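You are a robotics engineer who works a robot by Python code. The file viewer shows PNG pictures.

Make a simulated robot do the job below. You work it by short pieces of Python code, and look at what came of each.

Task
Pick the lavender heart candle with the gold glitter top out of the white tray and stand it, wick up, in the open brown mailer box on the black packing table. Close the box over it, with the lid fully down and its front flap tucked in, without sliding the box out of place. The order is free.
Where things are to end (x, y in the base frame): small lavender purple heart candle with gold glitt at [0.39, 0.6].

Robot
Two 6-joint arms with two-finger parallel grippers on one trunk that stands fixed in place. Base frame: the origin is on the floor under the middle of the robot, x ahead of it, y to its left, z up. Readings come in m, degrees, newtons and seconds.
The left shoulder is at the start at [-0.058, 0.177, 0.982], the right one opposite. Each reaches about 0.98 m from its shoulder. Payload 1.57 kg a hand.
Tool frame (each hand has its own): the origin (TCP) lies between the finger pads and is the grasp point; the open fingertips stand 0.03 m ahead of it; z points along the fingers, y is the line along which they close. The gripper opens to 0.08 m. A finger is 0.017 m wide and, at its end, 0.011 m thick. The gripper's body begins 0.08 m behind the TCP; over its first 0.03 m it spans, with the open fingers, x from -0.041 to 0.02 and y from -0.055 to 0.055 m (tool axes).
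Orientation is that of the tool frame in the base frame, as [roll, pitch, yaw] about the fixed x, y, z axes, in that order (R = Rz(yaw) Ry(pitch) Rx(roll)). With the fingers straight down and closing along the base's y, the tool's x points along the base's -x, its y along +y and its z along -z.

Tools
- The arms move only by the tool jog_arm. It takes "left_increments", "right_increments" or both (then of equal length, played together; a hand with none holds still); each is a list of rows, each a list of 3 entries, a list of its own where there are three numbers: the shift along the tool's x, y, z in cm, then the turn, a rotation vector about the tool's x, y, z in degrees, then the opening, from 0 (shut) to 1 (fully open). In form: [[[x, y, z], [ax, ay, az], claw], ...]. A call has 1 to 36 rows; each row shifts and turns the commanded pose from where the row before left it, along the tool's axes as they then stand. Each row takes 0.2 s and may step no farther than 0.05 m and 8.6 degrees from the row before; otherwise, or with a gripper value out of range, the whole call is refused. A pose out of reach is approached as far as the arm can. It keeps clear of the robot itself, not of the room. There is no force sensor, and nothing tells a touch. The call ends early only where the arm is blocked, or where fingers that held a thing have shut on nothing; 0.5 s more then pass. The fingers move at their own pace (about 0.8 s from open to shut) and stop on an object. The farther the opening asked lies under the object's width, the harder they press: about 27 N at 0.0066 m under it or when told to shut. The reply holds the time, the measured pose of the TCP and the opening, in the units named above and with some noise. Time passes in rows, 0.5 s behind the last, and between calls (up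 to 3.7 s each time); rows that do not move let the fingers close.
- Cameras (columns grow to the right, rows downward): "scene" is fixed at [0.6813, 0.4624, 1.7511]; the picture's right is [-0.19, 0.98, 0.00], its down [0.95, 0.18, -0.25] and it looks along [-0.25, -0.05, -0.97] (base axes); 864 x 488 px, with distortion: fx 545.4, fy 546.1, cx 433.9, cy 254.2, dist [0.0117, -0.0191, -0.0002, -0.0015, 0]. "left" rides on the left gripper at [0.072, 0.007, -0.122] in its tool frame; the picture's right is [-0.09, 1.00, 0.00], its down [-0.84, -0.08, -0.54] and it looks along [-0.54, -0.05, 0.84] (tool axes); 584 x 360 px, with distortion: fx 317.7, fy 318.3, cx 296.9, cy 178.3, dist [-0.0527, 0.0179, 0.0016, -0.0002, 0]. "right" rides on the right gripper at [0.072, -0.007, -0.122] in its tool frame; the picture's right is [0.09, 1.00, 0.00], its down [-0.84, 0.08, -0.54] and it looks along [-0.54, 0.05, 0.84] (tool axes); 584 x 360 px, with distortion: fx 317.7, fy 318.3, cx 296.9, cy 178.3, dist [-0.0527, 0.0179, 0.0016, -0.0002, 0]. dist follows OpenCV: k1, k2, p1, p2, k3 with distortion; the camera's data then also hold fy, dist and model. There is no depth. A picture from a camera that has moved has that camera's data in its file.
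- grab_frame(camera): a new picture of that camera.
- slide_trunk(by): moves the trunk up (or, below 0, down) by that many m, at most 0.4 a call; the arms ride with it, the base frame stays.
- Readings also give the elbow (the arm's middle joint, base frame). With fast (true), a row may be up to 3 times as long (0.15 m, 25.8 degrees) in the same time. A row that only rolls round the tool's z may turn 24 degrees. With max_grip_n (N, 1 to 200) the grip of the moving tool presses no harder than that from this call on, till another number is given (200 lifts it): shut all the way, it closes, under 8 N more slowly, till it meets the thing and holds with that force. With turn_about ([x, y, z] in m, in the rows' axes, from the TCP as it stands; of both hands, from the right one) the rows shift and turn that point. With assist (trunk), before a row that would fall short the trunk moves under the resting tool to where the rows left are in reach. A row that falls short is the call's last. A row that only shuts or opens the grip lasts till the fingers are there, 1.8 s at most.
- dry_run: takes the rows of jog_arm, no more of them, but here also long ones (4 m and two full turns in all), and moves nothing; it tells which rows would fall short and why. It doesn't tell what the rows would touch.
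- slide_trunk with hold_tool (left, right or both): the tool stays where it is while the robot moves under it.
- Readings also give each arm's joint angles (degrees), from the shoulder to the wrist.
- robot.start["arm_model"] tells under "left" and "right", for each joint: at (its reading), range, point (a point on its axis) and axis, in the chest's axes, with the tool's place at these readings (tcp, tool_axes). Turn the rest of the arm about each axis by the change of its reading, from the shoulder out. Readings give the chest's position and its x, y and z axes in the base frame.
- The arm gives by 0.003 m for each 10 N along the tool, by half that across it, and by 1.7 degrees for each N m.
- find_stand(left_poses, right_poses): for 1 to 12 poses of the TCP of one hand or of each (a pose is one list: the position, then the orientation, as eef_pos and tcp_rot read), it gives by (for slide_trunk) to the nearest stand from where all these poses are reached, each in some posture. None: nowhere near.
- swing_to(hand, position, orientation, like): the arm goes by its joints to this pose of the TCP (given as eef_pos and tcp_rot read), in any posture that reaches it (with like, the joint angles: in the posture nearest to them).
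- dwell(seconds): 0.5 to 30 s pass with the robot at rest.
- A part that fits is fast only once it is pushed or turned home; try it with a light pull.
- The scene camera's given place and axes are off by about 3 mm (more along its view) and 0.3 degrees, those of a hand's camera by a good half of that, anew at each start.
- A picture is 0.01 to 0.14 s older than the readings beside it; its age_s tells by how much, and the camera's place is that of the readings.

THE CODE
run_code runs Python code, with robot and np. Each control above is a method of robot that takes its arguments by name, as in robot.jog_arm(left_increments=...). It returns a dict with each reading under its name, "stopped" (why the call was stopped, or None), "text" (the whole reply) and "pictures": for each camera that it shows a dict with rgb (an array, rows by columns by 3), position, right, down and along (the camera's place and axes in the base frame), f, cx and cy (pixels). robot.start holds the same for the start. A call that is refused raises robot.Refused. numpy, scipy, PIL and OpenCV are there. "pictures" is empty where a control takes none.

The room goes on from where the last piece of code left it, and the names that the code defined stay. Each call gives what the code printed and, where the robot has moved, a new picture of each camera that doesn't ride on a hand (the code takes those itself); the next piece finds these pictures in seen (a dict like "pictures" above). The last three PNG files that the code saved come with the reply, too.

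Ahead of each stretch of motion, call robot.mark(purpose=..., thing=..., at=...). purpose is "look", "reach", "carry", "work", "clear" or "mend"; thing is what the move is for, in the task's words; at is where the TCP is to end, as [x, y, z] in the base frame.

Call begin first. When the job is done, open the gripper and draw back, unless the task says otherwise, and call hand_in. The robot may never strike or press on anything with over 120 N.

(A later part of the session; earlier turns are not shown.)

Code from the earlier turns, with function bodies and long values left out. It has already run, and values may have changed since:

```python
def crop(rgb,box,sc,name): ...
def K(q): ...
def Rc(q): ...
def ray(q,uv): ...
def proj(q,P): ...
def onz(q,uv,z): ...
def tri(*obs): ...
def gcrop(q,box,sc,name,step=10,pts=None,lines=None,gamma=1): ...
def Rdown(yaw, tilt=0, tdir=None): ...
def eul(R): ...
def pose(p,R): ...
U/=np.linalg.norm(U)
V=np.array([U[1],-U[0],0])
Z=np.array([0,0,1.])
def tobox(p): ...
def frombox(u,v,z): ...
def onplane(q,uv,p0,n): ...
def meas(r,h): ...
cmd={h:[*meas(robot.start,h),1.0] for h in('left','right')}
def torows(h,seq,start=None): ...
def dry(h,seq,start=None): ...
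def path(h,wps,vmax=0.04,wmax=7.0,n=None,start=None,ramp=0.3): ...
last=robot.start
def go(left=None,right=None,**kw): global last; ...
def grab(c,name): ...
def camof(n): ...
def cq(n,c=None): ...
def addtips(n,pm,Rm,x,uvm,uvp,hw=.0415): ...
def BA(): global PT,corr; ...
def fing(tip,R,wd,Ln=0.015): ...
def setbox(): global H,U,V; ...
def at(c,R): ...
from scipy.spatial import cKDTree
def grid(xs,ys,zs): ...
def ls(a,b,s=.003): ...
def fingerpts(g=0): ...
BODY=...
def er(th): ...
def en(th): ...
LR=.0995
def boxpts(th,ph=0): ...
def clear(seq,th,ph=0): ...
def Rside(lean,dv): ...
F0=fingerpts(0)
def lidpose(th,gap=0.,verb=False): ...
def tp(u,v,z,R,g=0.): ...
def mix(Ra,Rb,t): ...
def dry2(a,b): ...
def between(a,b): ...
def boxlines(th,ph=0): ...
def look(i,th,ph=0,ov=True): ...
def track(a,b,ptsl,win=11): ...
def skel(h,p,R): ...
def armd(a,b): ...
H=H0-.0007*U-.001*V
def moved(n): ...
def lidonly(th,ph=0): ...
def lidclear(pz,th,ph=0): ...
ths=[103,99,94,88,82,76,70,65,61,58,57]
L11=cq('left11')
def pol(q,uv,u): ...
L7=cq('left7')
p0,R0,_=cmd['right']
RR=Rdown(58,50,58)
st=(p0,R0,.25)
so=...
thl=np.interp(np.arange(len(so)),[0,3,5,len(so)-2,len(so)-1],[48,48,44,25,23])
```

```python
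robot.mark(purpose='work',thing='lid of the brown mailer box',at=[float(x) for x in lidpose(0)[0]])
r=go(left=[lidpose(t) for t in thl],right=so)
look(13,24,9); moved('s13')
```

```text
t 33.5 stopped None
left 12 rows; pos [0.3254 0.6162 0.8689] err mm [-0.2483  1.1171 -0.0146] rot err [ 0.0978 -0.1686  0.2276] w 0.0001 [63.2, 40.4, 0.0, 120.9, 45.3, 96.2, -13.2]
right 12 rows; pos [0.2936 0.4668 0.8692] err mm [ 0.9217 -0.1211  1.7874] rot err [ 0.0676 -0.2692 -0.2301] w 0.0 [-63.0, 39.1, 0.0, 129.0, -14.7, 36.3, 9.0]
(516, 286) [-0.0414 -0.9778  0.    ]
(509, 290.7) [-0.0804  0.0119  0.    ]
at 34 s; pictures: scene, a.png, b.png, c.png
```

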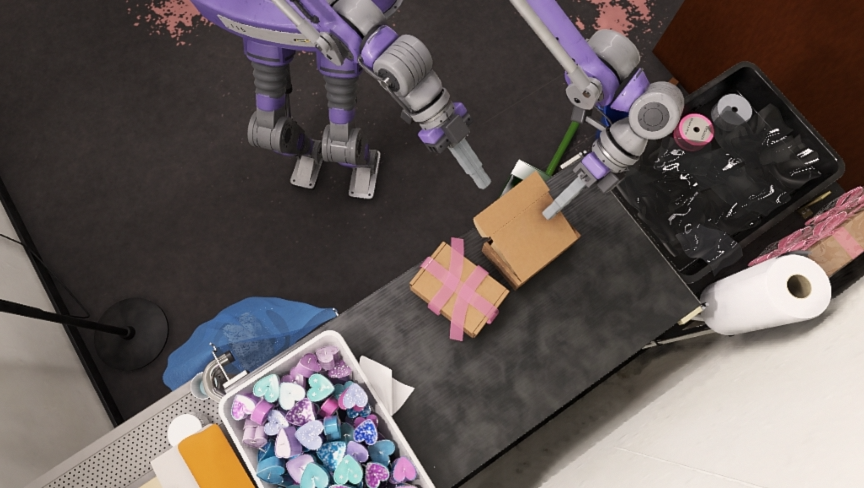

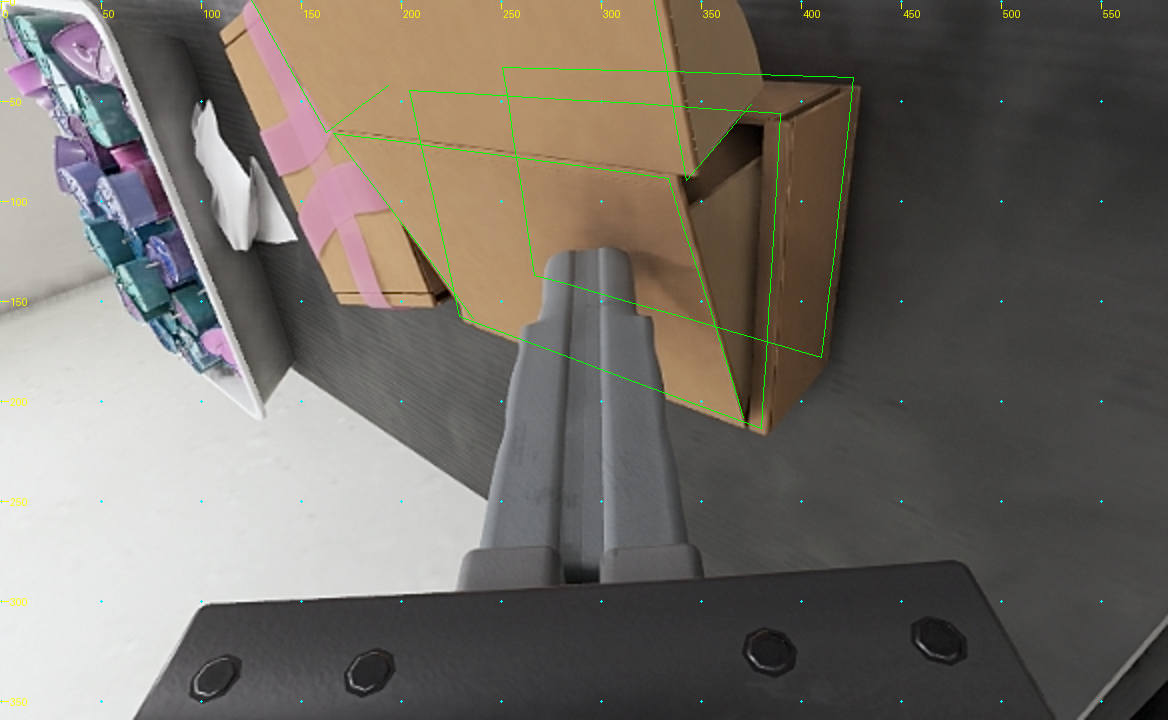

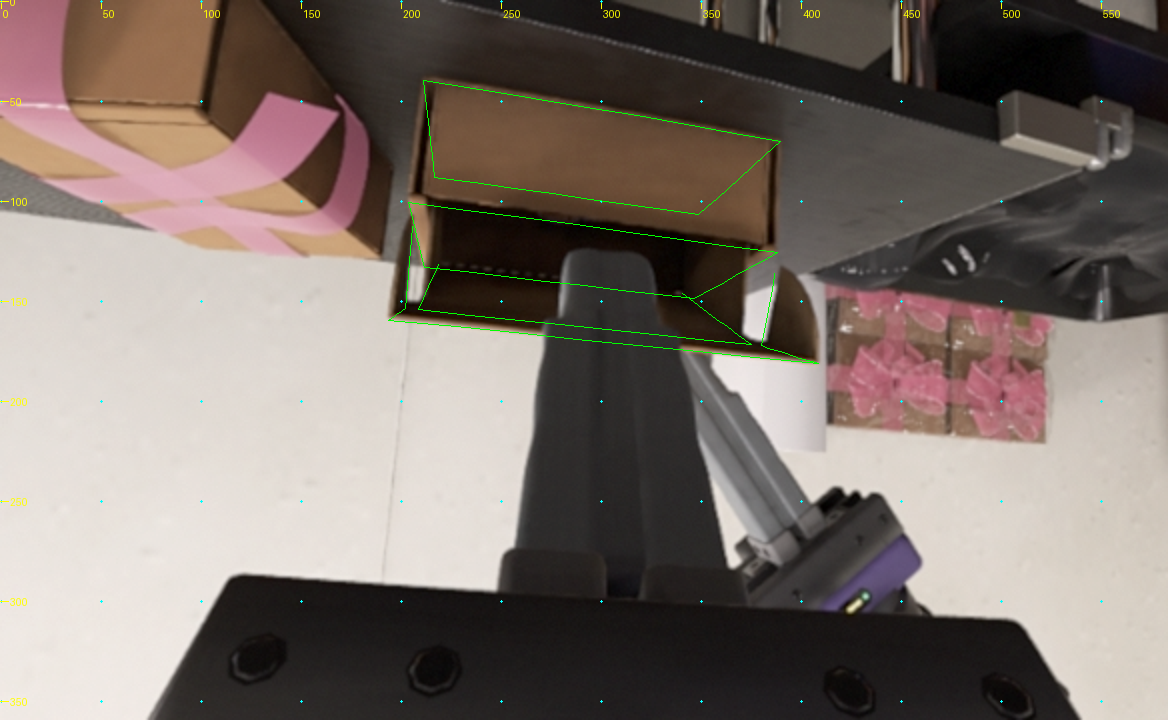

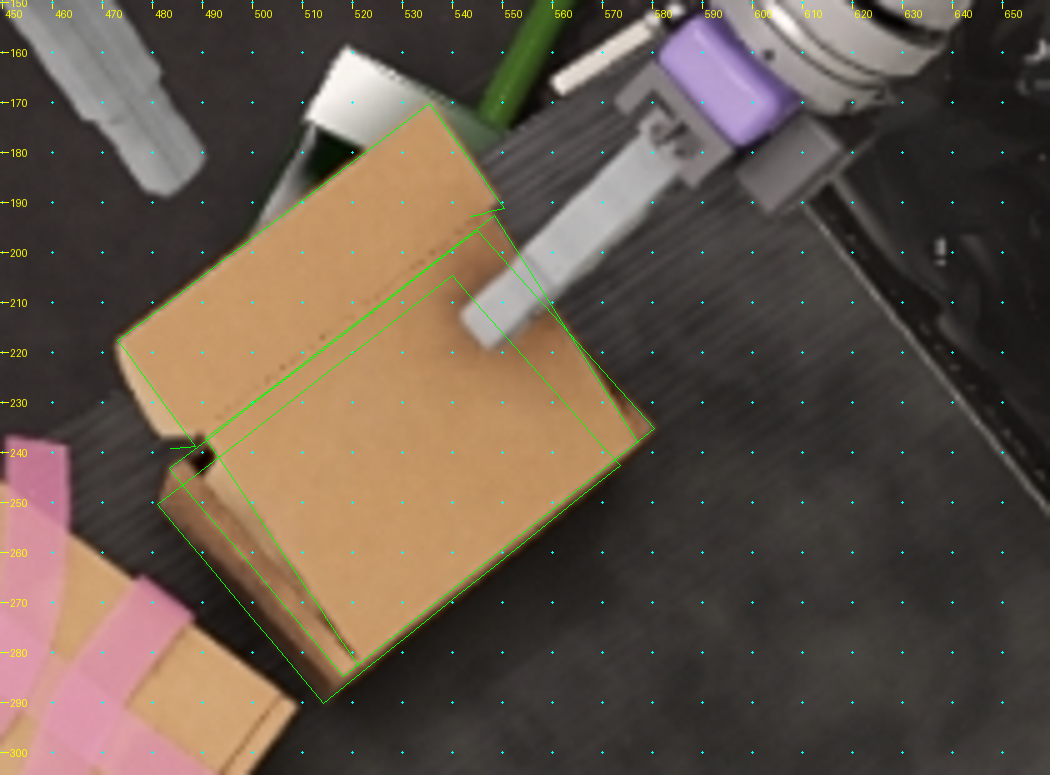

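```python
thl=[21,17,12,8,4.5,2,.5,0]
sr=[tuple(cmd['right'])]*3+path('right',[tp(-.008,-.129,.018,RR,0)],n=5)
print([lidclear(a,t+1,9)[0] for a,t in zip(sr,thl)],between([lidpose(t) for t in thl],sr))
r=go(left=[lidpose(t) for t in thl],right=sr)
look(14,0,9); moved('s14')
```

```text
[28, 26, 30, 31, 24, 19, 15, 14] [0.1028 0.0982 0.0932 0.0864 0.0738 0.0629 0.054  0.0514]
t 35.5 stopped None
left 8 rows; pos [0.3246 0.6012 0.8387] err mm [-0.132   0.2887 -1.3128] rot err [-0.1948 -0.2282 -0.0239] w 0.0001 [61.3, 39.9, 0.0, 125.4, 42.0, 93.7, -12.4]
right 8 rows; pos [0.3182 0.5044 0.8472] err mm [0.6518 2.1733 1.7874] rot err [ 0.1016 -0.2148 -0.1534] w 0.0 [-62.2, 46.8, 0.0, 125.9, -13.6, 36.1, 7.7]
(516, 286) [ 0.3882 -1.2589  0.    ]
(509, 290.7) [-0.0587  0.0331  0.    ]
at 35 s; pictures: scene, a.png, b.png, c.png
```

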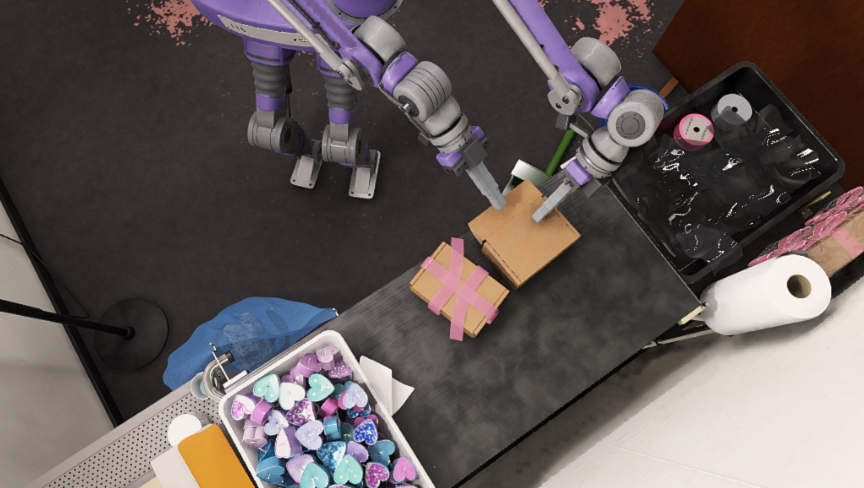

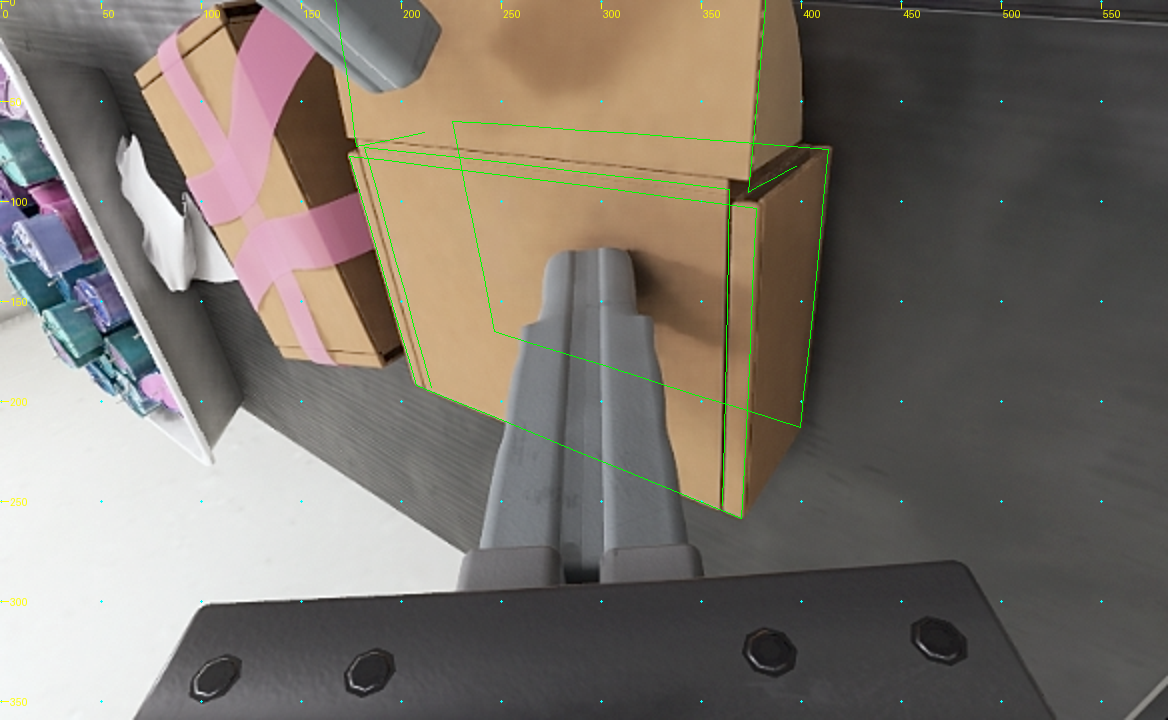

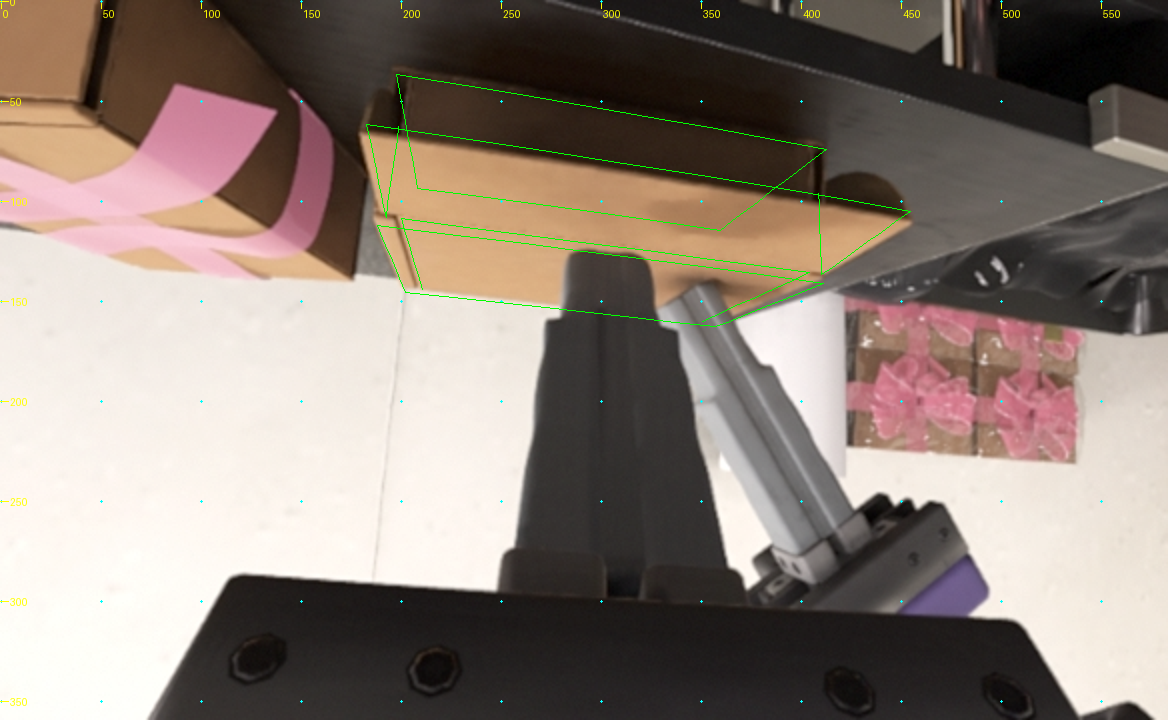

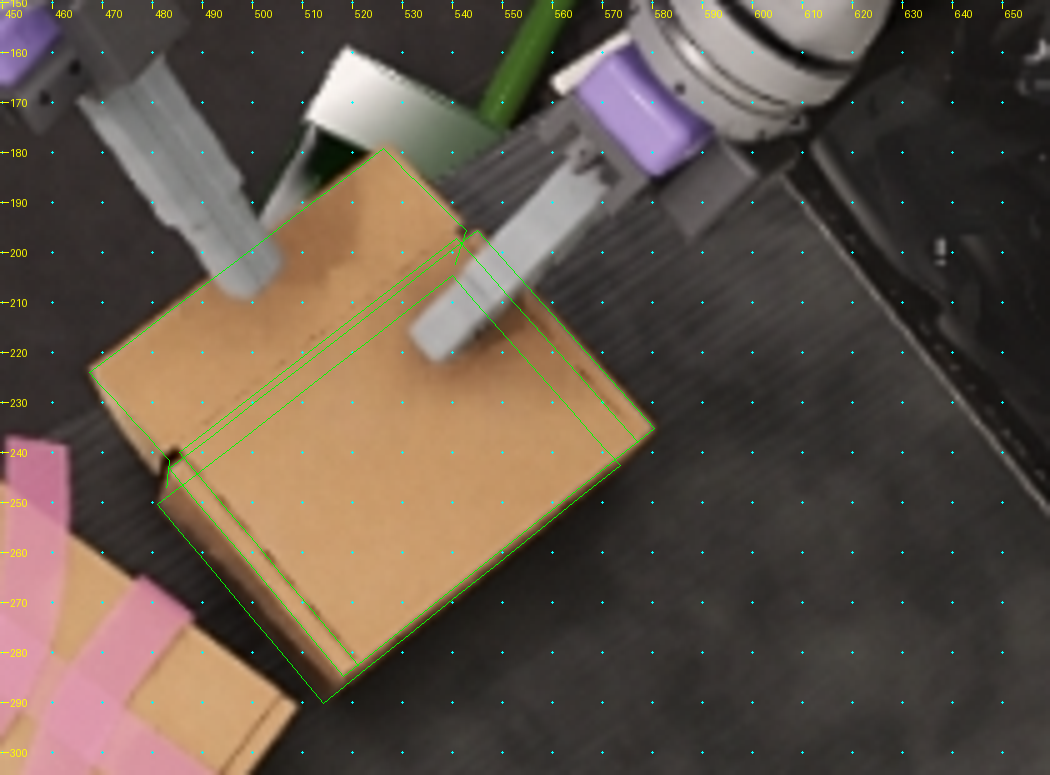

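```python
gcrop(cq('left14'),(330,50,430,140),9,'a.png',gamma=.7)
gcrop(cq('left14'),(150,40,250,130),9,'b.png',gamma=.9)
gcrop(cq('right14'),(160,80,260,160),9,'c.png',gamma=.9)
L14=cq('left14')
for nm,uv in [('flap corner',(375,89)),('wall corner',(377.5,100.5)),('flap corner R',(173,68)),('wall corner R',(174,76))]: print(nm,tobox(onz(L14,uv,H[2]+.002)))
```

```text
flap corner [ 0.0723 -0.1032  0.002 ]
wall corner [ 0.0736 -0.0982  0.002 ]
flap corner R [-0.072  -0.1033  0.002 ]
wall corner R [-0.0735 -0.0978  0.002 ]
at 35 s; pictures: a.png, b.png, c.png
```

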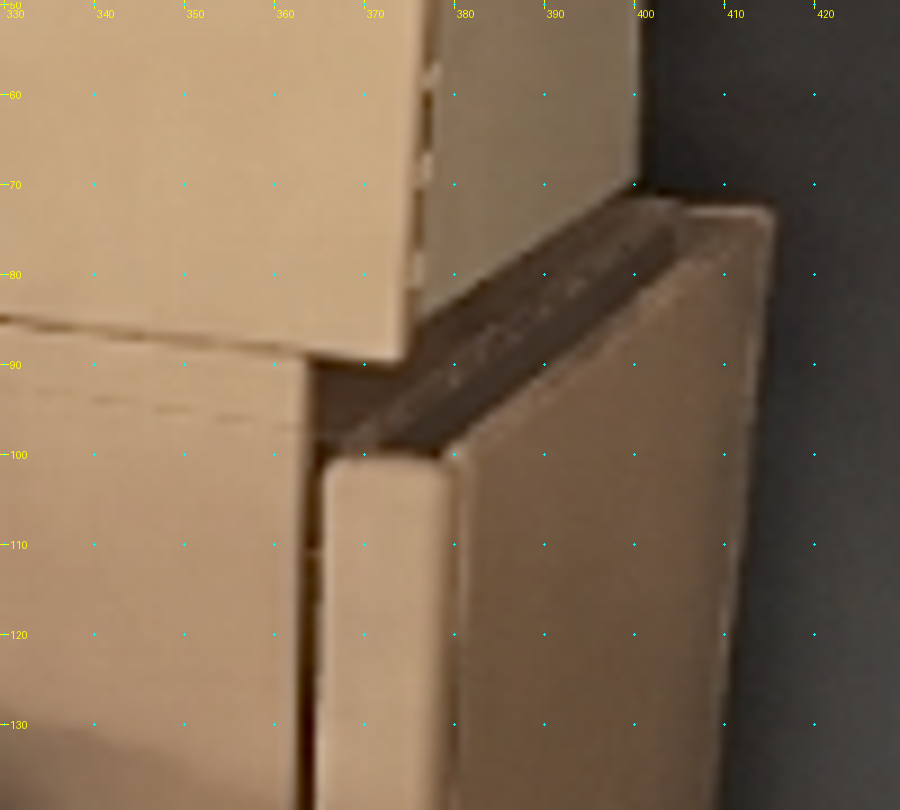

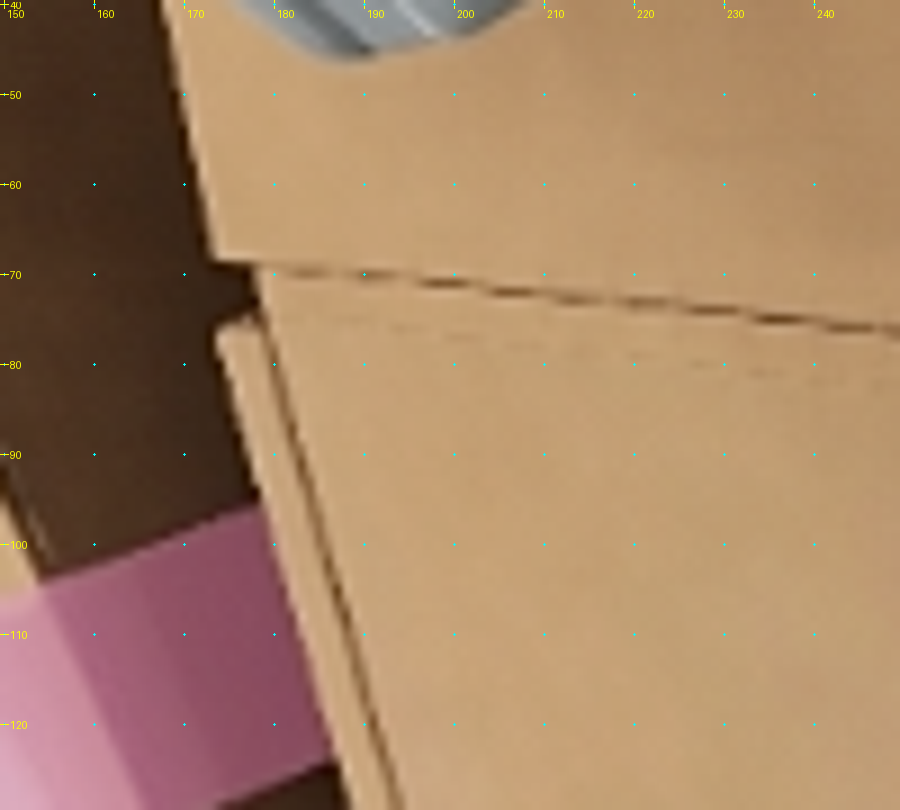

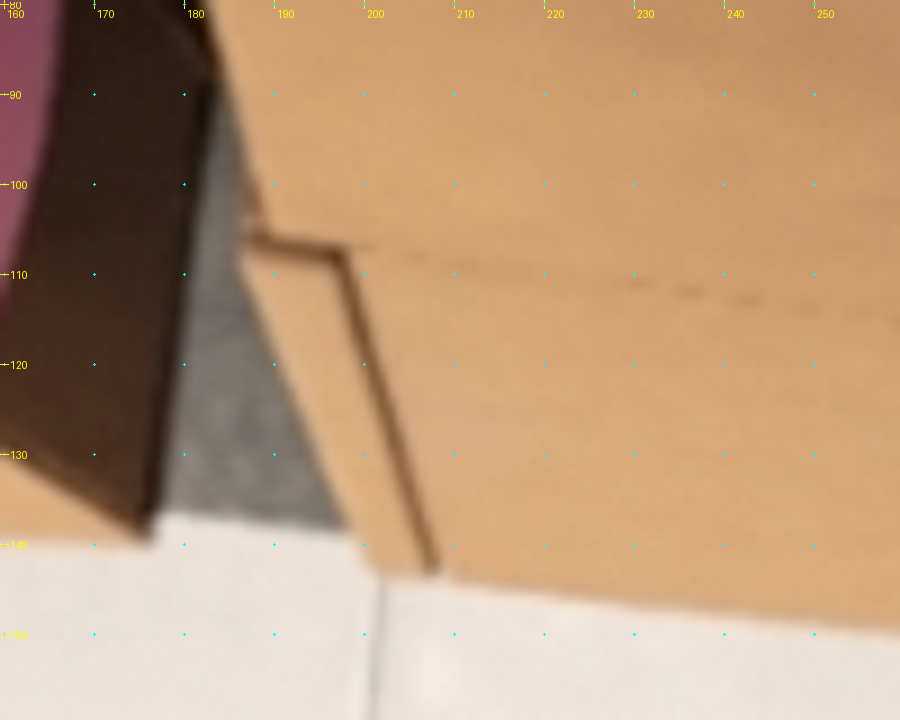

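```python
FH=frombox(0,-.1008,0)
def flappose(ph,gap=0.,rho=.03):
    p=FH-.005*U+rho*er(-ph)-.03*RR[:,2]
    X=(p+F0@RR.T-FH)@np.array([U,er(-ph),en(-ph)]).T; m=(X[:,1]>0)&(X[:,1]<.045)
    return (p+en(-ph)*(.001+gap-X[m][:,2].min())-np.array([.0007,.0005,.0015]),RR,0.)
hold=lidpose(0,-.0018)
phs=[-12,0,10,19,28,37,44,48]
sr=[flappose(t) for t in phs]
for a in sr+[flappose(90)]: print(tobox(a[0]+.03*RR[:,2]))
robot.mark(purpose='work',thing='front flap of the brown mailer box',at=[float(x) for x in flappose(90)[0]])
r=go(left=[hold]*len(sr),right=sr)
look(15,0,48); moved('s15')
```

```text
[-0.0048 -0.1291  0.0134]
[-0.0048 -0.1316  0.006 ]
[-0.0048 -0.1324 -0.0001]
[-0.0048 -0.1319 -0.0057]
[-0.0048 -0.1305 -0.0112]
[-0.0048 -0.128  -0.0164]
[-0.0048 -0.1253 -0.0201]
[-0.0048 -0.1236 -0.0221]
[-0.0048 -0.1097 -0.0315]
t 37.3 stopped None
left 8 rows; pos [0.325  0.5998 0.8389] err mm [ 0.268  -1.1113  0.6872] rot err [-0.1837 -0.3691 -0.0243] w 0.0001 [61.4, 40.0, 0.0, 125.6, 42.2, 93.8, -12.4]
right 8 rows; pos [0.3202 0.5071 0.8074] err mm [ 1.587  -1.3162  2.0782] rot err [ 0.1016 -0.2148 -0.1534] w 0.0 [-61.9, 52.2, 0.0, 129.5, -13.2, 36.0, 7.2]
(516, 286) [ 0.3073 -1.4185  0.    ]
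(509, 290.7) [-0.0556  0.028   0.    ]
at 37 s; pictures: scene, a.png, b.png, c.png
```

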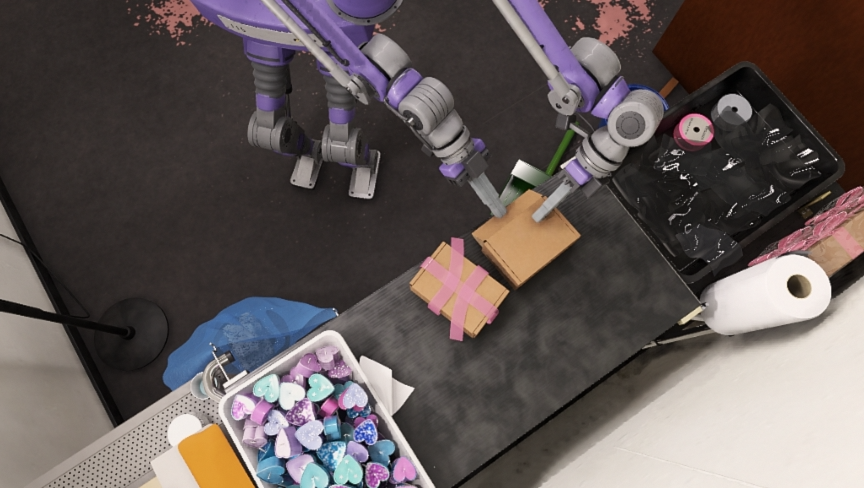

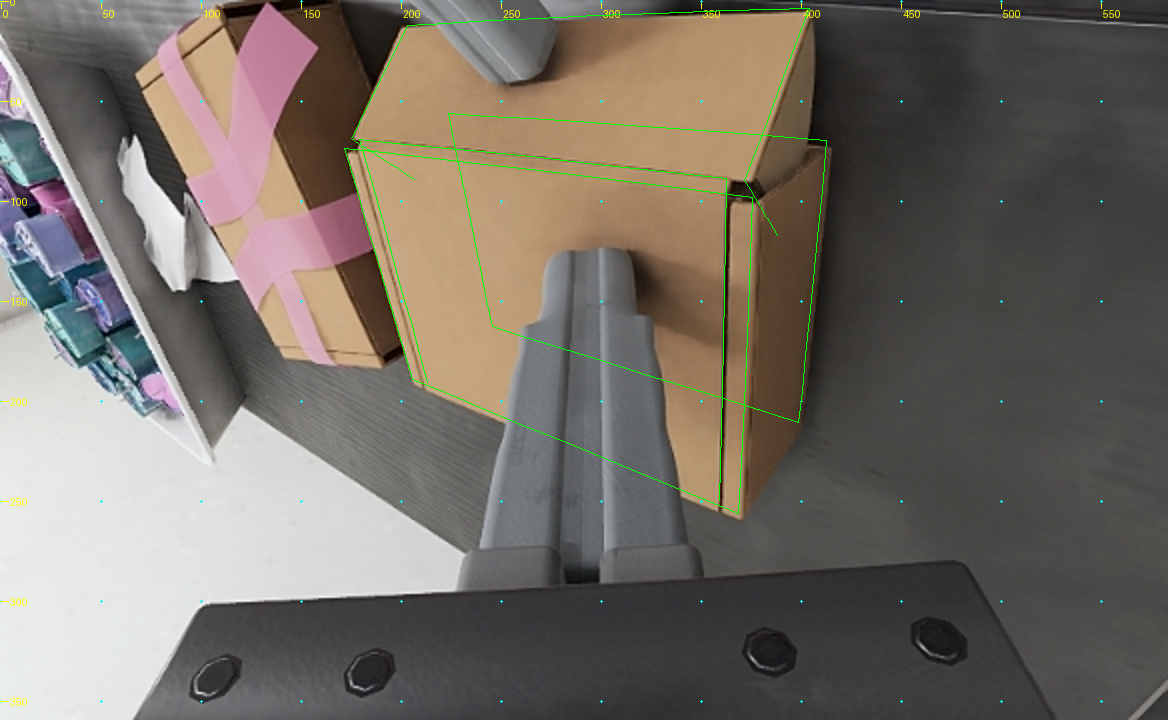

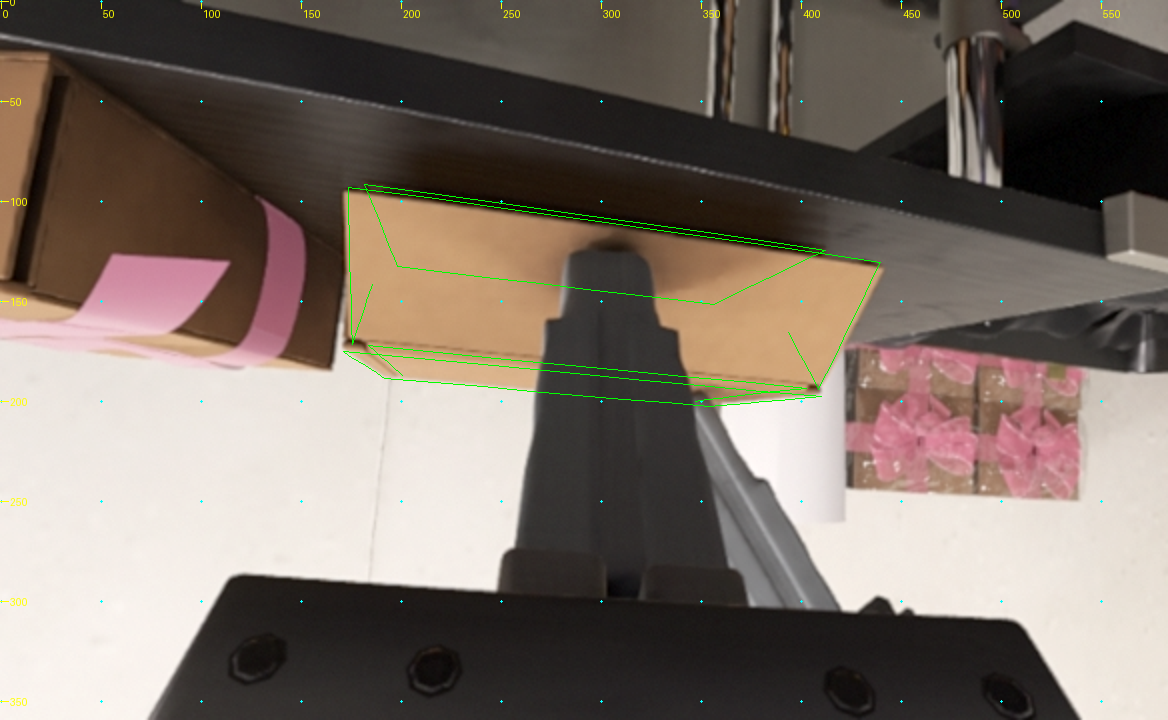

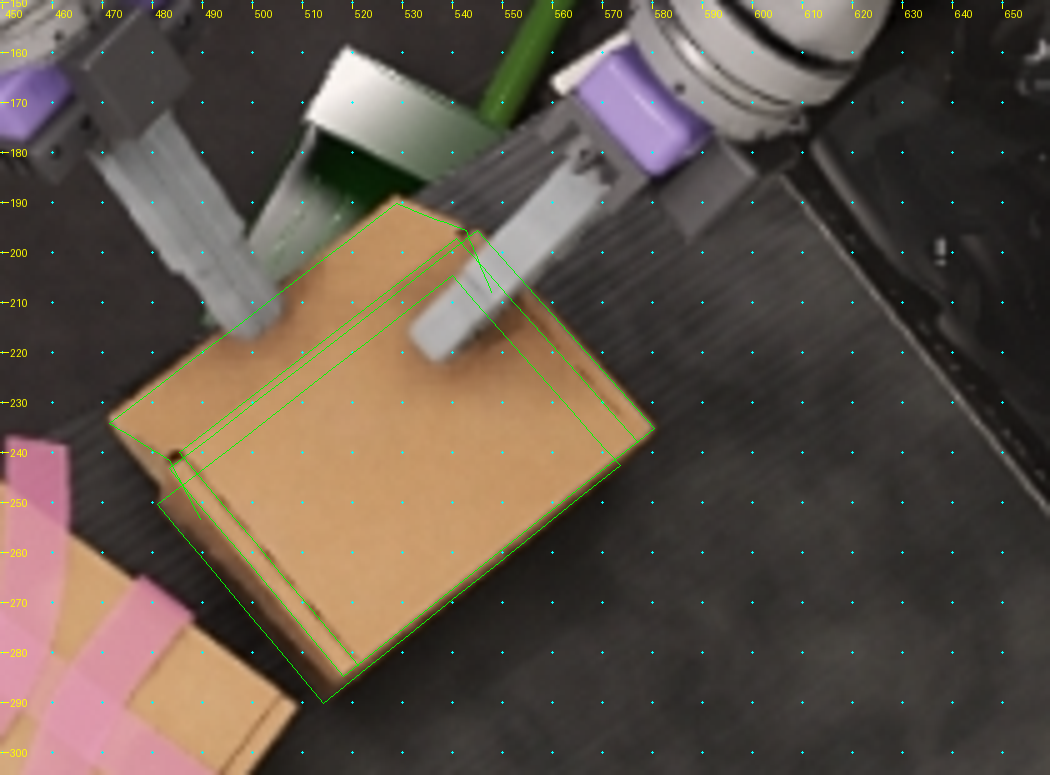

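```python
sr=[flappose(t) for t in(53,61,69,77,84,88,91)]
r=go(right=sr)
look(16,0,90,ov=False); moved('s16'); print(last['left_eef_pos'],last['left_tcp_rot'])
gcrop(cq('left16'),(330,40,430,130),9,'c.png',gamma=.7)
```

```text
t 39.1 stopped None
right 7 rows; pos [0.3302 0.5193 0.7983] err mm [ 2.2702 -0.034   2.5249] rot err [ 0.0168 -0.1619 -0.1533] w 0.0 [-61.4, 55.0, 0.0, 128.1, -12.6, 35.9, 6.4]
(516, 286) [ 0.3741 -1.7229  0.    ]
(509, 290.7) [-0.0737  0.021   0.    ]
[0.325, 0.5997, 0.839] [-144.6, 0.1, -130.5]
at 39 s; pictures: scene, a.png, b.png, c.png
```

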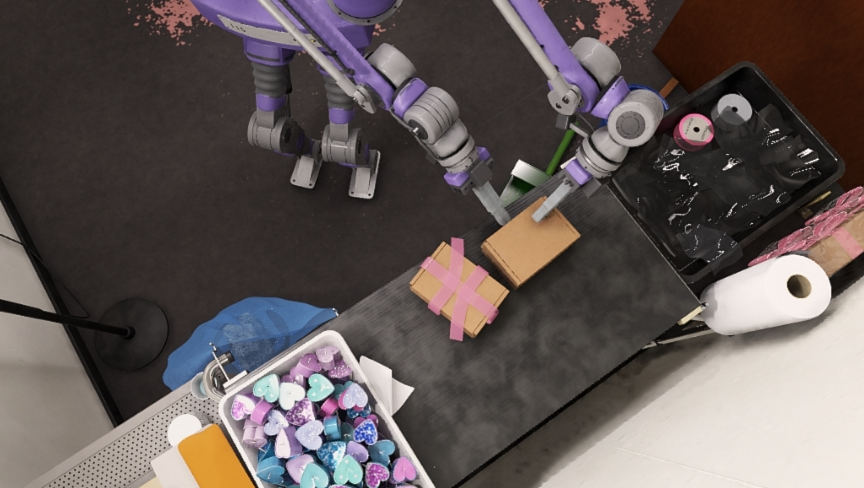

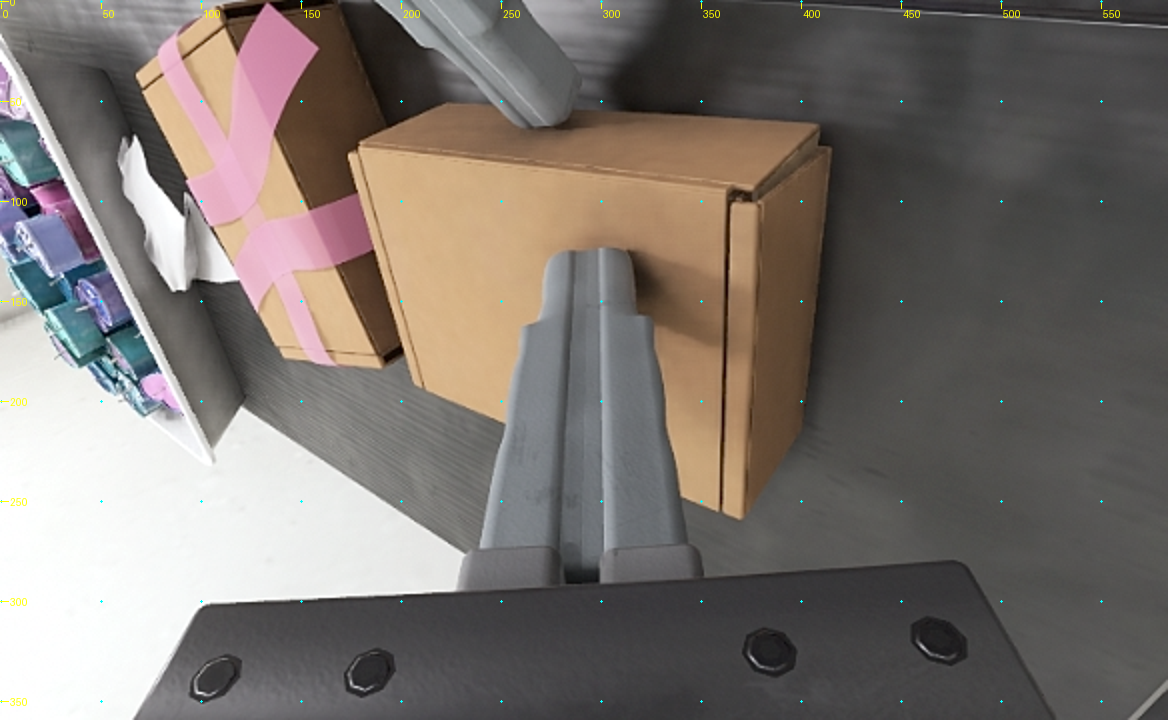

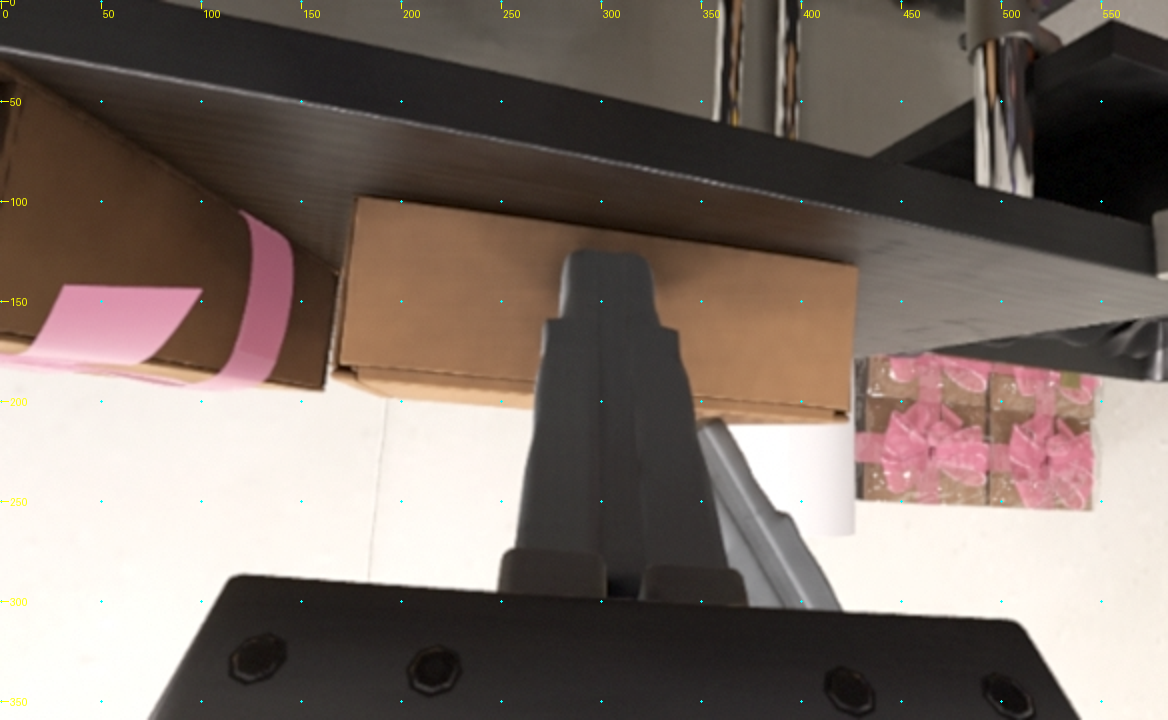

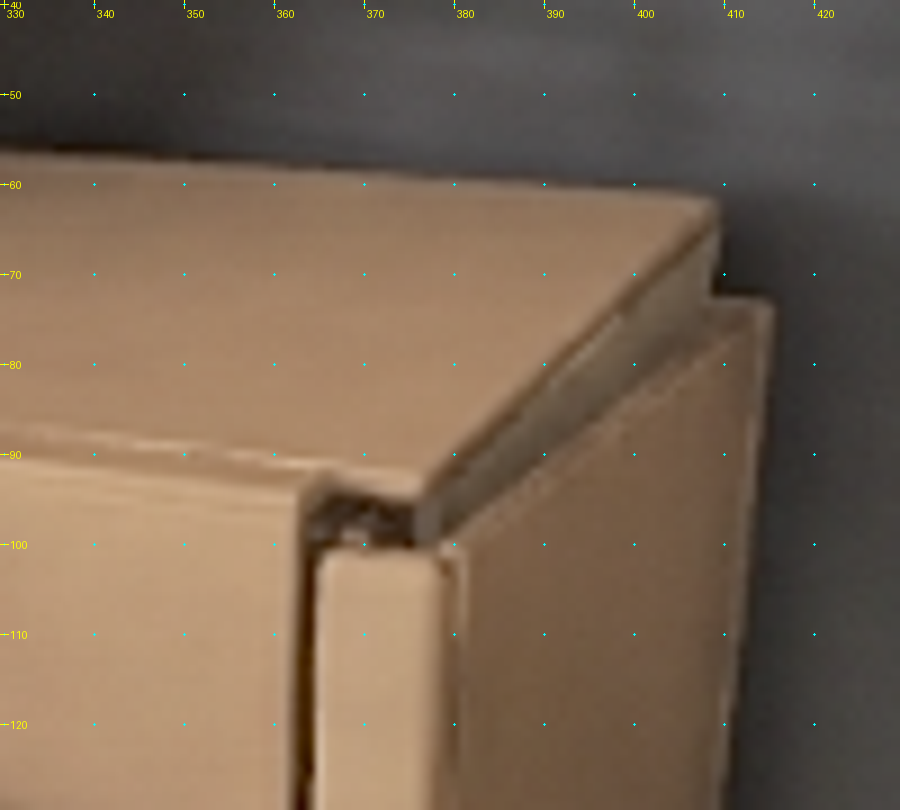

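```python
L16=cq('left16')
for nm,uv,u in [('flap bottom outer',(409,62),.0715),('flap top outer',(376,92),.0715),('wall bottom',(415.5,73),.0745),('wall top',(379,100.5),.0745)]: print(nm,tobox(onplane(L16,uv,frombox(u+.0015,0,0),U)))
p0,R0,_=cmd['right']
r=go(right=[(p0+d*V-.3*d*Z,R0,0) for d in(.0015,.003,.0038)])
look(17,0,90,ov=False); moved('s17'); print(last['left_eef_pos'],last['left_tcp_rot'])
gcrop(cq('left17'),(330,40,430,130),9,'c.png',gamma=.7)
```

```text
flap bottom outer [ 0.073  -0.1021 -0.0412]
flap top outer [ 0.073  -0.099   0.0005]
wall bottom [ 0.076  -0.0959 -0.0442]
wall top [ 0.076  -0.0968  0.0041]
t 40.0 stopped None
right 3 rows; pos [0.33   0.5222 0.7961] err mm [-0.3965 -0.0246  1.4649] rot err [ 0.0168 -0.1619 -0.1533] w 0.0 [-61.4, 55.5, 0.0, 127.8, -12.7, 35.9, 6.5]
(516, 286) [ 0.4254 -1.6393  0.    ]
(509, 290.7) [-0.0688  0.0218  0.    ]
[0.3249, 0.5997, 0.839] [-144.6, 0.1, -130.5]
at 40 s; pictures: scene, a.png, b.png, c.png
```

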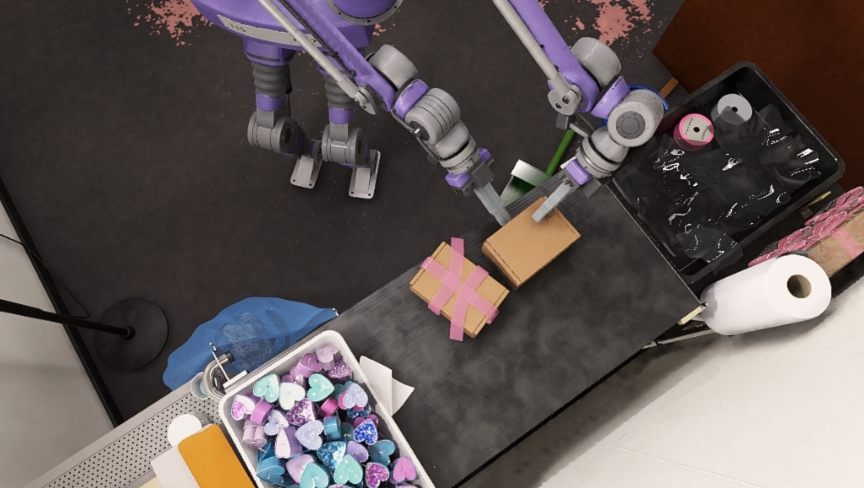

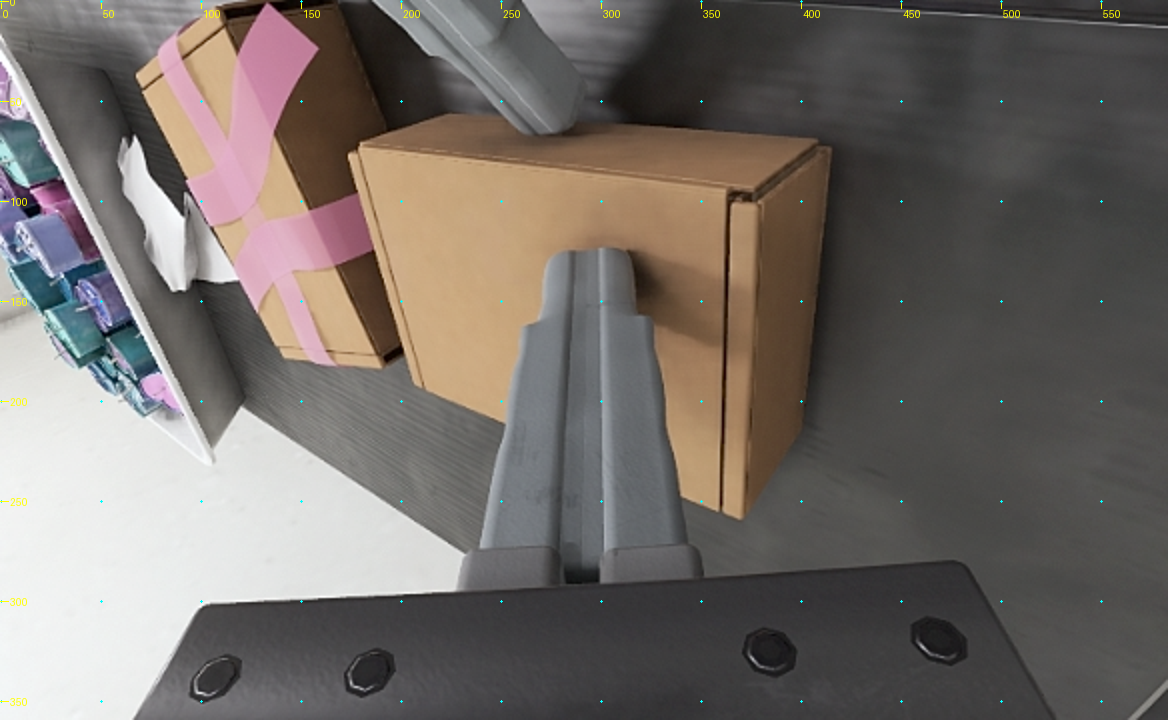

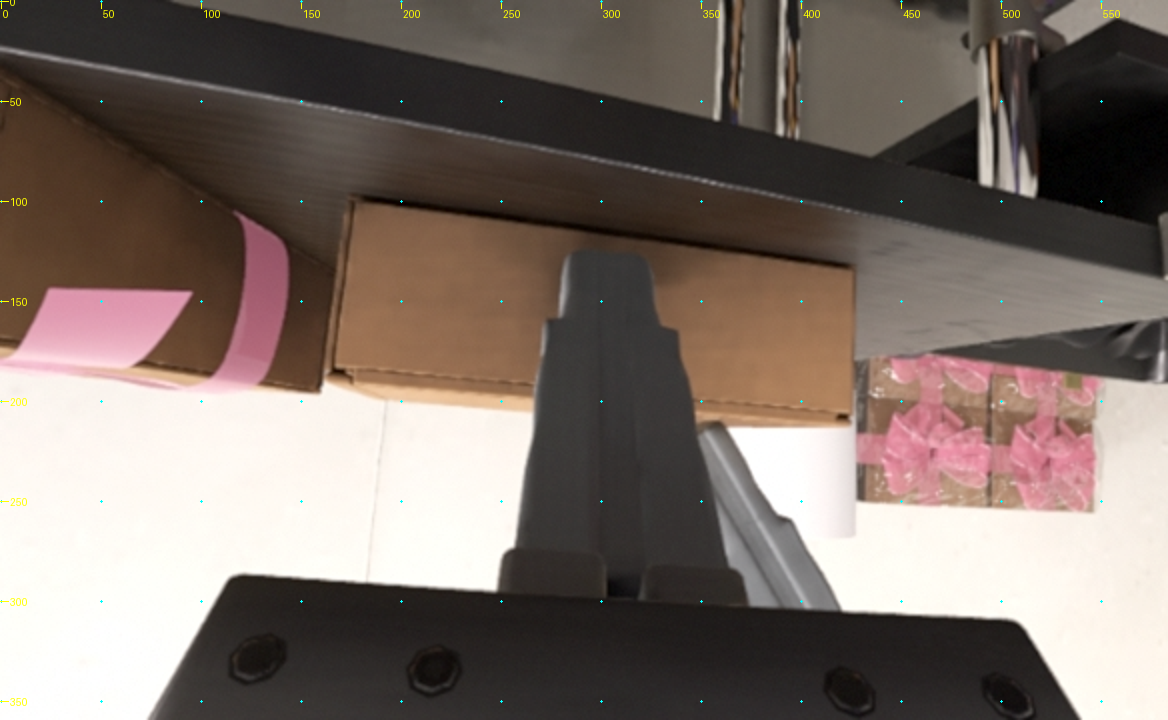

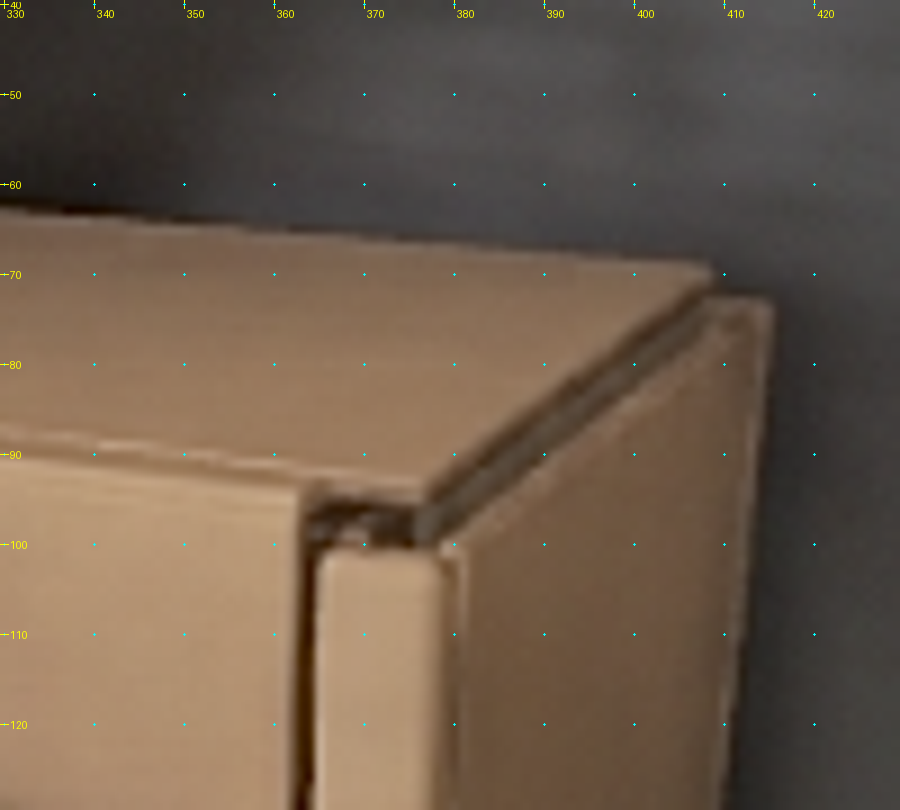

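```python
p0,R0,_=cmd['right']
rend=p0-.10*V+.06*Z-.01*U
robot.mark(purpose='clear',thing='front flap of the brown mailer box',at=[float(x) for x in rend])
r=go(right=[(p0-d*V+.3*d*Z,R0,0) for d in(.003,.009,.014)])
look(18,0,90,ov=False); moved('s18')
gcrop(cq('left18'),(330,40,430,130),9,'c.png',gamma=.7)
```

```text
t 41.0 stopped None
right 3 rows; pos [0.3226 0.5111 0.8009] err mm [ 1.2914 -0.4751  2.0649] rot err [ 0.0168 -0.1619 -0.1533] w 0.0 [-61.7, 53.4, 0.0, 129.5, -13.0, 35.9, 6.9]
(516, 286) [ 0.3506 -1.5408  0.    ]
(509, 290.7) [-0.0747  0.0188  0.    ]
at 41 s; pictures: scene, a.png, b.png, c.png
```

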